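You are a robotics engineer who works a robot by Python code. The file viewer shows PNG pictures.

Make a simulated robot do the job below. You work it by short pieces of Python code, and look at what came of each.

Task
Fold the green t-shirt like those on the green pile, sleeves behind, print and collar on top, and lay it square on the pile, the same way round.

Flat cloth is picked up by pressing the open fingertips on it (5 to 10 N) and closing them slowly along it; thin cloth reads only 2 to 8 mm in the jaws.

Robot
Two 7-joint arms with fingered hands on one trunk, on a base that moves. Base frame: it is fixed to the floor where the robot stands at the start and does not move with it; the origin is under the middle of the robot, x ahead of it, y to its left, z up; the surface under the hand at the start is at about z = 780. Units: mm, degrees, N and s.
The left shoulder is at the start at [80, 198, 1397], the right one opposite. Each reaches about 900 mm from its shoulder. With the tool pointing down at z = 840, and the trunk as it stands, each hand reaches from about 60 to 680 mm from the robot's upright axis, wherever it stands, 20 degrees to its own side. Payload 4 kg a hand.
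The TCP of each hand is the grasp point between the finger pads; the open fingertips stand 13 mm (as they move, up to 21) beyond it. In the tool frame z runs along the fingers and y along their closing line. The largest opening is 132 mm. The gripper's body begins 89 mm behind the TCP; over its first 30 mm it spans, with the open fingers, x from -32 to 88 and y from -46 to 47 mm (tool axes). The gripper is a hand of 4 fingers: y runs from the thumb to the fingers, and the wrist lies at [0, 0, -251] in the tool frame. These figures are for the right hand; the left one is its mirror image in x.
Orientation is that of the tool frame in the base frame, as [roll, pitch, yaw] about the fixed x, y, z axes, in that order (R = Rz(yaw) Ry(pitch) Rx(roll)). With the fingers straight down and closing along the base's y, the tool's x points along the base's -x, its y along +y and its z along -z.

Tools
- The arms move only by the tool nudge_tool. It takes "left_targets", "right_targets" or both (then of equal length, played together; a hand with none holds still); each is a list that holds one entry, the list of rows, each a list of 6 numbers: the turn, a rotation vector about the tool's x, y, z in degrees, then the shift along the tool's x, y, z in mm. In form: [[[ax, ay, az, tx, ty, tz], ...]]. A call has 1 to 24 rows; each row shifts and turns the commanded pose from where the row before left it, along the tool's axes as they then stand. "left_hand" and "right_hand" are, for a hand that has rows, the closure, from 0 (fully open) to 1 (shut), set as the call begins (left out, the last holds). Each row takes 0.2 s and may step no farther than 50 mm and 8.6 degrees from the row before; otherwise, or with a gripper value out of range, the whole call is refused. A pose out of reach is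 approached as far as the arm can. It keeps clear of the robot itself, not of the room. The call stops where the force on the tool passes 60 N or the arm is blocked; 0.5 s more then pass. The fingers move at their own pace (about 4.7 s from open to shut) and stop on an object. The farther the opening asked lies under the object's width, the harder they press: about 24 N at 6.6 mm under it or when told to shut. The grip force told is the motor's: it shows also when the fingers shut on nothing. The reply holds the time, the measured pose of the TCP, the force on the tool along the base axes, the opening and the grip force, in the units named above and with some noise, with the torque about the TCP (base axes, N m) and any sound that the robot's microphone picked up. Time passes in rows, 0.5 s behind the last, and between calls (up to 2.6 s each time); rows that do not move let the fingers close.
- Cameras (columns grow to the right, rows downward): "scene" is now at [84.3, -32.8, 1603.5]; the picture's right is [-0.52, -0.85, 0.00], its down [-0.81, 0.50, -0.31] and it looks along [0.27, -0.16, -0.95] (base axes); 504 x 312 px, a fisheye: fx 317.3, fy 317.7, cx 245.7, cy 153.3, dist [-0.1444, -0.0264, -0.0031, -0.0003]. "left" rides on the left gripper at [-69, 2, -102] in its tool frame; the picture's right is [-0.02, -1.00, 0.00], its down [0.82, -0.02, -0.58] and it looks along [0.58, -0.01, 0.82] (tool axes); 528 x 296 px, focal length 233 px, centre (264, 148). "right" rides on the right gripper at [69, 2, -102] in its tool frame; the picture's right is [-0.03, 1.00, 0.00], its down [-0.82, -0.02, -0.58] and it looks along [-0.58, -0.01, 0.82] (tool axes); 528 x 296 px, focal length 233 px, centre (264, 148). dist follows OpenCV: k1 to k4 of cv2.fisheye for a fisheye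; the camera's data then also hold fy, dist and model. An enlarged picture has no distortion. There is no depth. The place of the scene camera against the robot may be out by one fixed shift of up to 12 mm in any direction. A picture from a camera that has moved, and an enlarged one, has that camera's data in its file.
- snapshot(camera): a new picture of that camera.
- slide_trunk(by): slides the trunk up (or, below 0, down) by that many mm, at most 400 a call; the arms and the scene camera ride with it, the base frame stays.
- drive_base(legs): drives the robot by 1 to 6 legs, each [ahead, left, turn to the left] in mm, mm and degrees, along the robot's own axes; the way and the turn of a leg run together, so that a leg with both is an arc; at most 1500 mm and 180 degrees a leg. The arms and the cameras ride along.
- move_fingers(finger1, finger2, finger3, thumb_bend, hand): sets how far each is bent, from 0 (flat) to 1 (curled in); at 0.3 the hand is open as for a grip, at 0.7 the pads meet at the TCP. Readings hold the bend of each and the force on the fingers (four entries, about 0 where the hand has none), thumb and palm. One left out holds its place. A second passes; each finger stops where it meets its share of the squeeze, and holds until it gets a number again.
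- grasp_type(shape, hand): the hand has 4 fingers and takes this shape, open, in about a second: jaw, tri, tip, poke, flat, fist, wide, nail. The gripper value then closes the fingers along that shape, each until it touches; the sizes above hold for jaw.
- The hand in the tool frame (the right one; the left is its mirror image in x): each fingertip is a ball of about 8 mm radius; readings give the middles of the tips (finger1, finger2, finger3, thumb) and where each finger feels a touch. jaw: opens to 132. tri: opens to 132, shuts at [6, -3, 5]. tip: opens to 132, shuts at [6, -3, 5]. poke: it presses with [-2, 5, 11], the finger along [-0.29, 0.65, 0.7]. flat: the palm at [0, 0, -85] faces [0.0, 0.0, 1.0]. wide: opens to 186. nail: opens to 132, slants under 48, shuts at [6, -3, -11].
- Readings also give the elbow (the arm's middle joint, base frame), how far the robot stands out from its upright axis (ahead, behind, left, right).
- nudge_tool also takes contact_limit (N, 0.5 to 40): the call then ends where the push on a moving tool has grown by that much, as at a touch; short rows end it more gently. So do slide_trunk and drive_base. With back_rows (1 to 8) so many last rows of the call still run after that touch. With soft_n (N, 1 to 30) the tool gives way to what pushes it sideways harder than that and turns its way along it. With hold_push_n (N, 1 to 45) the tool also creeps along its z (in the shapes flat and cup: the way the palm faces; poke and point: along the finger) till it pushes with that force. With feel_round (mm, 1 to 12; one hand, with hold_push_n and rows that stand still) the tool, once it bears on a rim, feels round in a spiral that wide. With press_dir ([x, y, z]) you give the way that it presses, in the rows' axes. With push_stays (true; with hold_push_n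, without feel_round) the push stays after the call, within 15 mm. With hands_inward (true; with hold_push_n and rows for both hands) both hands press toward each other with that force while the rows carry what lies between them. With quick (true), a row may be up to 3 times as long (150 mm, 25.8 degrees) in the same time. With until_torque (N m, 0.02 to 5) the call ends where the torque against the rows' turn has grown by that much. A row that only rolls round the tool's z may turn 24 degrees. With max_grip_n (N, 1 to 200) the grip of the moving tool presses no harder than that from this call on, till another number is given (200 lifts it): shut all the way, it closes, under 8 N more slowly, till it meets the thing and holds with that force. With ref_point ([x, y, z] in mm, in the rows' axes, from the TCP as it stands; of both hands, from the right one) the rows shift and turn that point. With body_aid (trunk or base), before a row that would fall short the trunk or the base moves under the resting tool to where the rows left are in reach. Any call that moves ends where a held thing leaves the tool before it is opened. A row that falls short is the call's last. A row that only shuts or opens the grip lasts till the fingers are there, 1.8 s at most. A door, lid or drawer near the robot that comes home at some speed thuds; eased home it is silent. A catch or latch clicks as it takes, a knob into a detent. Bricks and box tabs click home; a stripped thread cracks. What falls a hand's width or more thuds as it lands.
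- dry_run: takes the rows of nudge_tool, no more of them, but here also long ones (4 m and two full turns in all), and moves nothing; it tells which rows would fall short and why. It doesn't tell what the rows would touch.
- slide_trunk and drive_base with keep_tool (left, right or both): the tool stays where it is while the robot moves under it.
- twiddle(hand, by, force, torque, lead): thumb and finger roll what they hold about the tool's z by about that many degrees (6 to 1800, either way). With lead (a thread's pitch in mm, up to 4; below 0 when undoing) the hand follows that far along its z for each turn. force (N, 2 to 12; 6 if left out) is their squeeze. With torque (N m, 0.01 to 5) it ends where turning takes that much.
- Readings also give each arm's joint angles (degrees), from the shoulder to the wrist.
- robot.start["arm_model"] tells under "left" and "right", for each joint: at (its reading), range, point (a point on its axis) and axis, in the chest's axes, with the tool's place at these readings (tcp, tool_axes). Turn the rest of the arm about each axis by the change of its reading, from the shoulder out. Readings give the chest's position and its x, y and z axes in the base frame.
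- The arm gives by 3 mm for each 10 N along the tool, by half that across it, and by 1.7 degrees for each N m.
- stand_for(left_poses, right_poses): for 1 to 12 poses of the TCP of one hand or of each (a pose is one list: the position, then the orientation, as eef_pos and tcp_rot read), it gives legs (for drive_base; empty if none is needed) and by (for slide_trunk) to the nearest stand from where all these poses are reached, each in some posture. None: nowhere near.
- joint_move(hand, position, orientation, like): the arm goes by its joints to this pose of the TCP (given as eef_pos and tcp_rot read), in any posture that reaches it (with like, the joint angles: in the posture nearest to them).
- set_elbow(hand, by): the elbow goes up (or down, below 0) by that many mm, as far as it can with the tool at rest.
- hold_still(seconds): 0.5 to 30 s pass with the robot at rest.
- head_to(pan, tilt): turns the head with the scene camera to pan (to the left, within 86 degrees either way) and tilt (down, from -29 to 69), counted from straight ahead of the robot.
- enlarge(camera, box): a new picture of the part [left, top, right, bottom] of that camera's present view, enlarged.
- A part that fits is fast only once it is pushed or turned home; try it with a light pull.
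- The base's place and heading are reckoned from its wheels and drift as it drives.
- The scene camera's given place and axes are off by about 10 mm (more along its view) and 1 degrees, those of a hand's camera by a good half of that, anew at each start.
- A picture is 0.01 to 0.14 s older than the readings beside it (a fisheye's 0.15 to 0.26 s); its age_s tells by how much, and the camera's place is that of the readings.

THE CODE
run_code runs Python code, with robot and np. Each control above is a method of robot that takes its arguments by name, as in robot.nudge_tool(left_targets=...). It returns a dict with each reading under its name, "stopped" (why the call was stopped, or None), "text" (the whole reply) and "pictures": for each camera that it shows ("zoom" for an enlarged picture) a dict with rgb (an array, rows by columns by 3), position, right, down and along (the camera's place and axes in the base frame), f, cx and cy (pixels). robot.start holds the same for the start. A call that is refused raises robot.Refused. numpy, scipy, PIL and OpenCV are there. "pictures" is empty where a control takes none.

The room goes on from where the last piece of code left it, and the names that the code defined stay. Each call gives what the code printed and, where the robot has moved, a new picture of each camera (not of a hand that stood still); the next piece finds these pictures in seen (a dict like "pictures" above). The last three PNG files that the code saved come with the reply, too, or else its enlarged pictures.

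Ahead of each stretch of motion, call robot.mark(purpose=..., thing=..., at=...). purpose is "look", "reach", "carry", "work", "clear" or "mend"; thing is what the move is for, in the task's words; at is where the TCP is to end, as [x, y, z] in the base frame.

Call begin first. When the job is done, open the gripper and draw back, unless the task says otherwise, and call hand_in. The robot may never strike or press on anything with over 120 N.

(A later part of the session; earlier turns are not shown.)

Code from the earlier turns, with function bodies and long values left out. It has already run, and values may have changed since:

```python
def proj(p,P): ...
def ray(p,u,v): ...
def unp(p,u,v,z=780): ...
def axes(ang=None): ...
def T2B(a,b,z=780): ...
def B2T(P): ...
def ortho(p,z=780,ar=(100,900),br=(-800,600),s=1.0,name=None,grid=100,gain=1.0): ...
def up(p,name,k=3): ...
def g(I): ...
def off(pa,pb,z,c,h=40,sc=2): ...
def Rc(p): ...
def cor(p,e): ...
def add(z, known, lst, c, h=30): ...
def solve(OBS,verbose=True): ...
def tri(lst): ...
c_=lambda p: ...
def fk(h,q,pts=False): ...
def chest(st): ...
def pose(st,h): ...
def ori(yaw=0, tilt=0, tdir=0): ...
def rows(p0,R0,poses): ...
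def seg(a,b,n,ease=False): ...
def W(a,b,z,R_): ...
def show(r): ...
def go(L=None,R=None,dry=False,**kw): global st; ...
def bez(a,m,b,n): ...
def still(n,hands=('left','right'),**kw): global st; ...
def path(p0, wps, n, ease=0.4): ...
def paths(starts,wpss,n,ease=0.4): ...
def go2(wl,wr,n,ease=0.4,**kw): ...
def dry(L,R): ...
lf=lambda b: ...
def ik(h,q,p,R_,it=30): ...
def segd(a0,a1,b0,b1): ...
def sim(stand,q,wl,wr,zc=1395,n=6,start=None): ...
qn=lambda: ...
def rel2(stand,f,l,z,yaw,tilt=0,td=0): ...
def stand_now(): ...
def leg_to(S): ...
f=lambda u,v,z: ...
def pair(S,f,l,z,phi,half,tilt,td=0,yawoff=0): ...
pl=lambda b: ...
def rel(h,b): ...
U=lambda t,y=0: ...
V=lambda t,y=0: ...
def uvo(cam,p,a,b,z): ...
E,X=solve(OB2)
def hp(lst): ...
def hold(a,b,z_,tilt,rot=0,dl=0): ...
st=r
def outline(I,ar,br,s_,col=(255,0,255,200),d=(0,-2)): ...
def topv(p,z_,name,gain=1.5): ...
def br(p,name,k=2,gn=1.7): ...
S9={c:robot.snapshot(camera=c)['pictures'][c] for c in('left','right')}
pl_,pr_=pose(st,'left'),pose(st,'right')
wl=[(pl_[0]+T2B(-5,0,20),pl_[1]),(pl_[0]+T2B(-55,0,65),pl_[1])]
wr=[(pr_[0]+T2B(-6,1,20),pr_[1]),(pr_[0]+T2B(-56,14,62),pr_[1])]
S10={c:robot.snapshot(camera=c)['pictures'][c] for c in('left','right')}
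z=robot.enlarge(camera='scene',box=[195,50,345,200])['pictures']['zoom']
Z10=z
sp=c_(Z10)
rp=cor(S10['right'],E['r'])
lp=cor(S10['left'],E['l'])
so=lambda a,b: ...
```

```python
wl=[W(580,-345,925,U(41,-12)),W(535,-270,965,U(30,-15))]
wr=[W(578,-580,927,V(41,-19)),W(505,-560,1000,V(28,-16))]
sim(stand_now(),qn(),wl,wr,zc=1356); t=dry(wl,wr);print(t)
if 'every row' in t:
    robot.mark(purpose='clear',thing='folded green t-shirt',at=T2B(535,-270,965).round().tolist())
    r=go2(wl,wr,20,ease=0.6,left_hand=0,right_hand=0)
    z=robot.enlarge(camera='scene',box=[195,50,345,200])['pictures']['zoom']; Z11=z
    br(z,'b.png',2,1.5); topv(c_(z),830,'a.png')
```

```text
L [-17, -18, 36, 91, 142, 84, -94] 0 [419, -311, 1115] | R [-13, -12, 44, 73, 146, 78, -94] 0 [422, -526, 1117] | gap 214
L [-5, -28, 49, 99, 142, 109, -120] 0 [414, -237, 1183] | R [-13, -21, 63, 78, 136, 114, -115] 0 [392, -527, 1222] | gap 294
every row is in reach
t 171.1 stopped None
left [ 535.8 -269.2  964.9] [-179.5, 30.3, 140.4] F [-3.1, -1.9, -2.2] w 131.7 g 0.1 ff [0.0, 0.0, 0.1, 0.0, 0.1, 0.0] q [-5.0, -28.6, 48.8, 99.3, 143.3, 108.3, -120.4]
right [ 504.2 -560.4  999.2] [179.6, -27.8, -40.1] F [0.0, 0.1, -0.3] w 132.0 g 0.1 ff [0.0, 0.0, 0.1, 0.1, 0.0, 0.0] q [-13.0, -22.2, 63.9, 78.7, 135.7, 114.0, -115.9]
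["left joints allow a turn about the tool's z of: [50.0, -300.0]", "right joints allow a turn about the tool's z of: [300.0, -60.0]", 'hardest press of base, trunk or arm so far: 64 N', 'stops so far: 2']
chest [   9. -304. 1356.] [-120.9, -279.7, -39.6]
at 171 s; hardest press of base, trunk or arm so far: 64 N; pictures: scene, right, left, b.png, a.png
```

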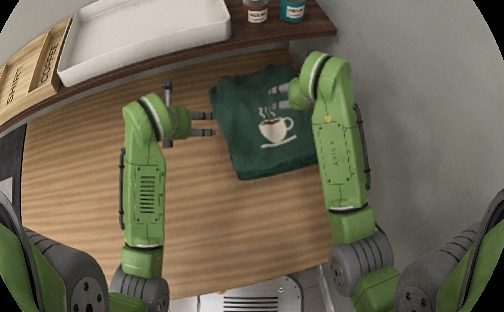

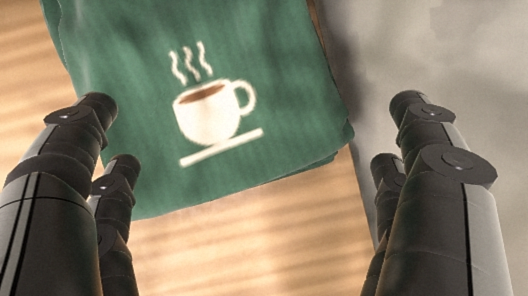

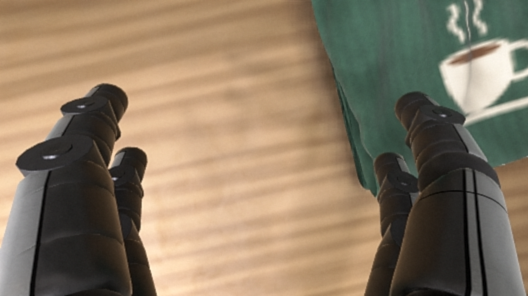

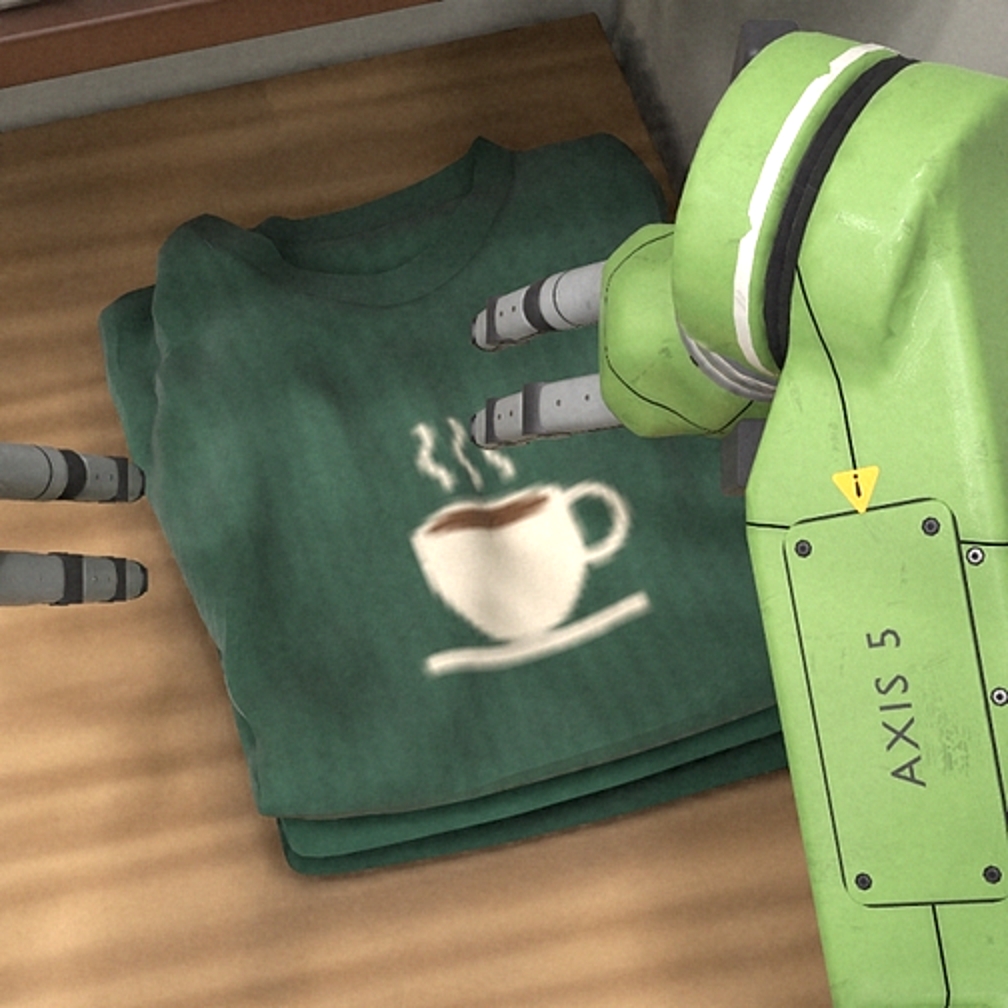

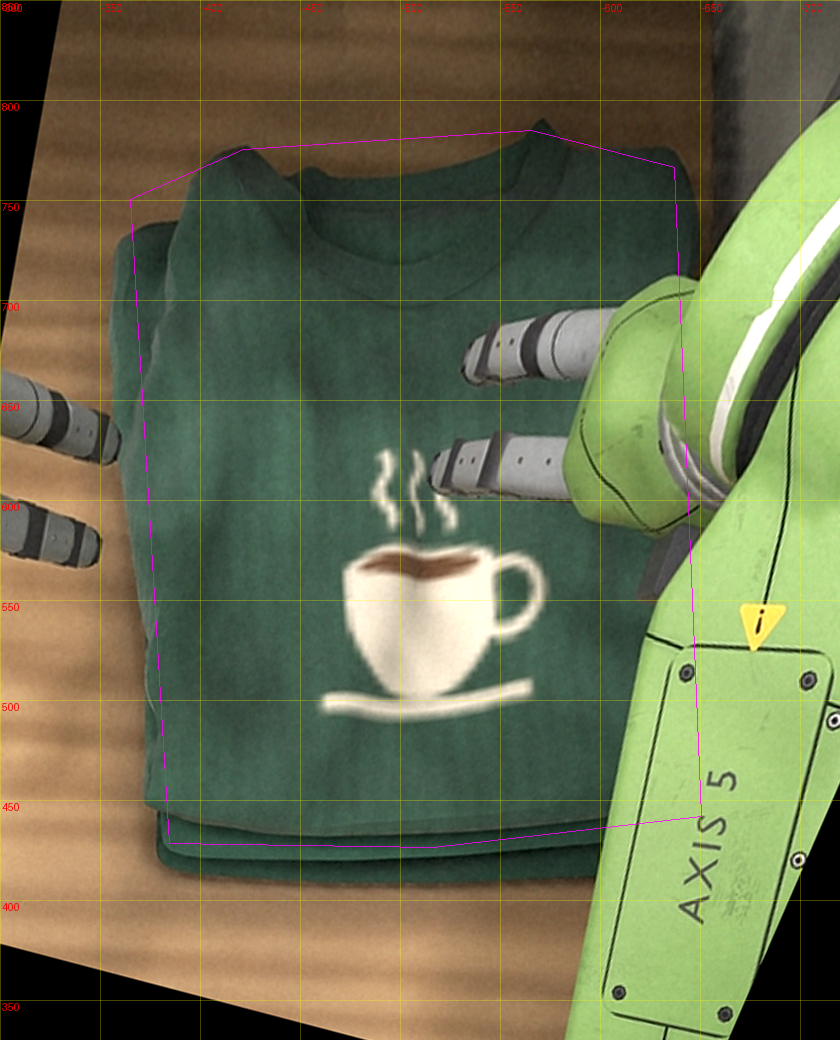

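```python
topv(cor(seen['right'],E['r']),830,'a.png',1.0)
up(robot.enlarge(camera='scene',box=[0,0,400,300])['pictures']['zoom'],'b.png',2)
```

```text
at 171 s; hardest press of base, trunk or arm so far: 64 N; pictures: a.png, b.png
```

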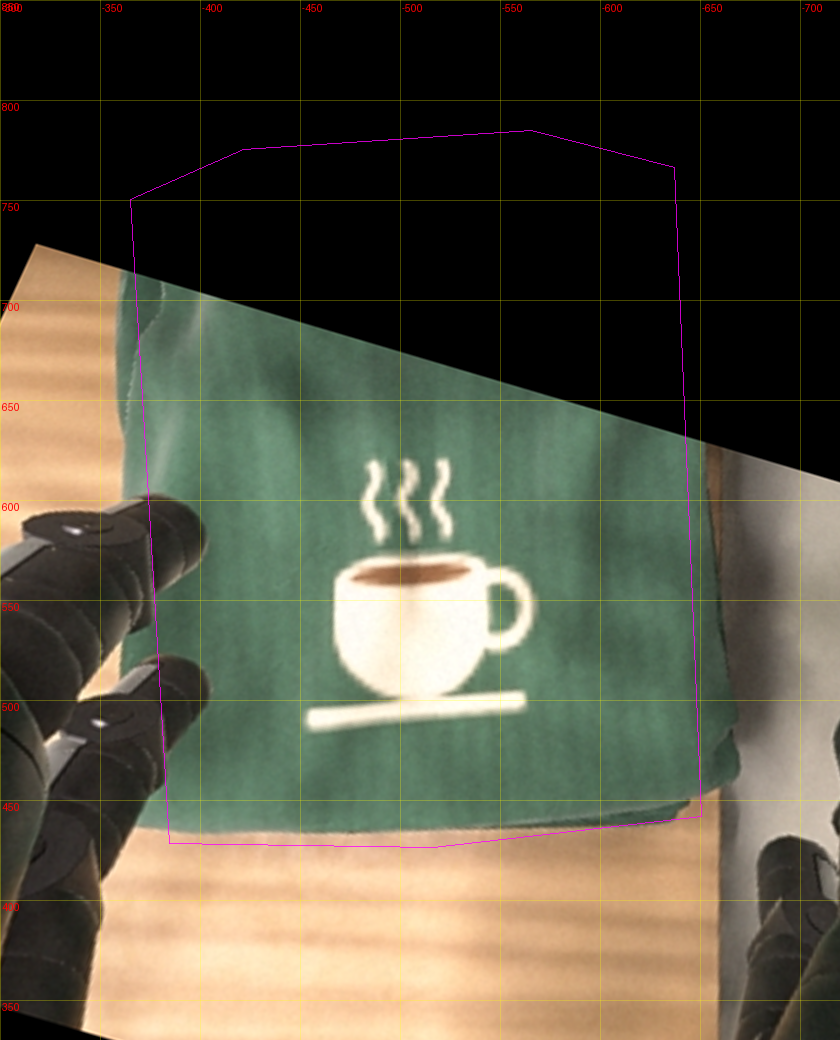

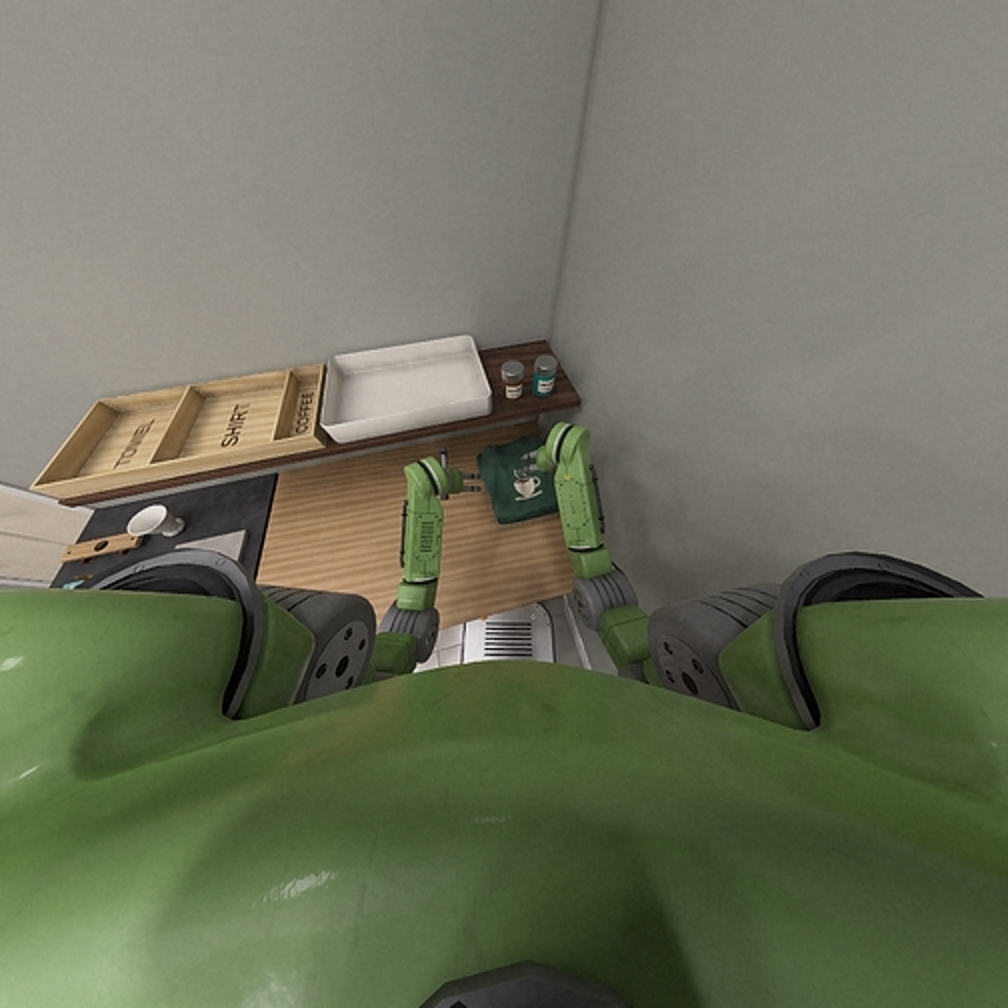

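Request:
hand_in()

```text
Handed in.
```

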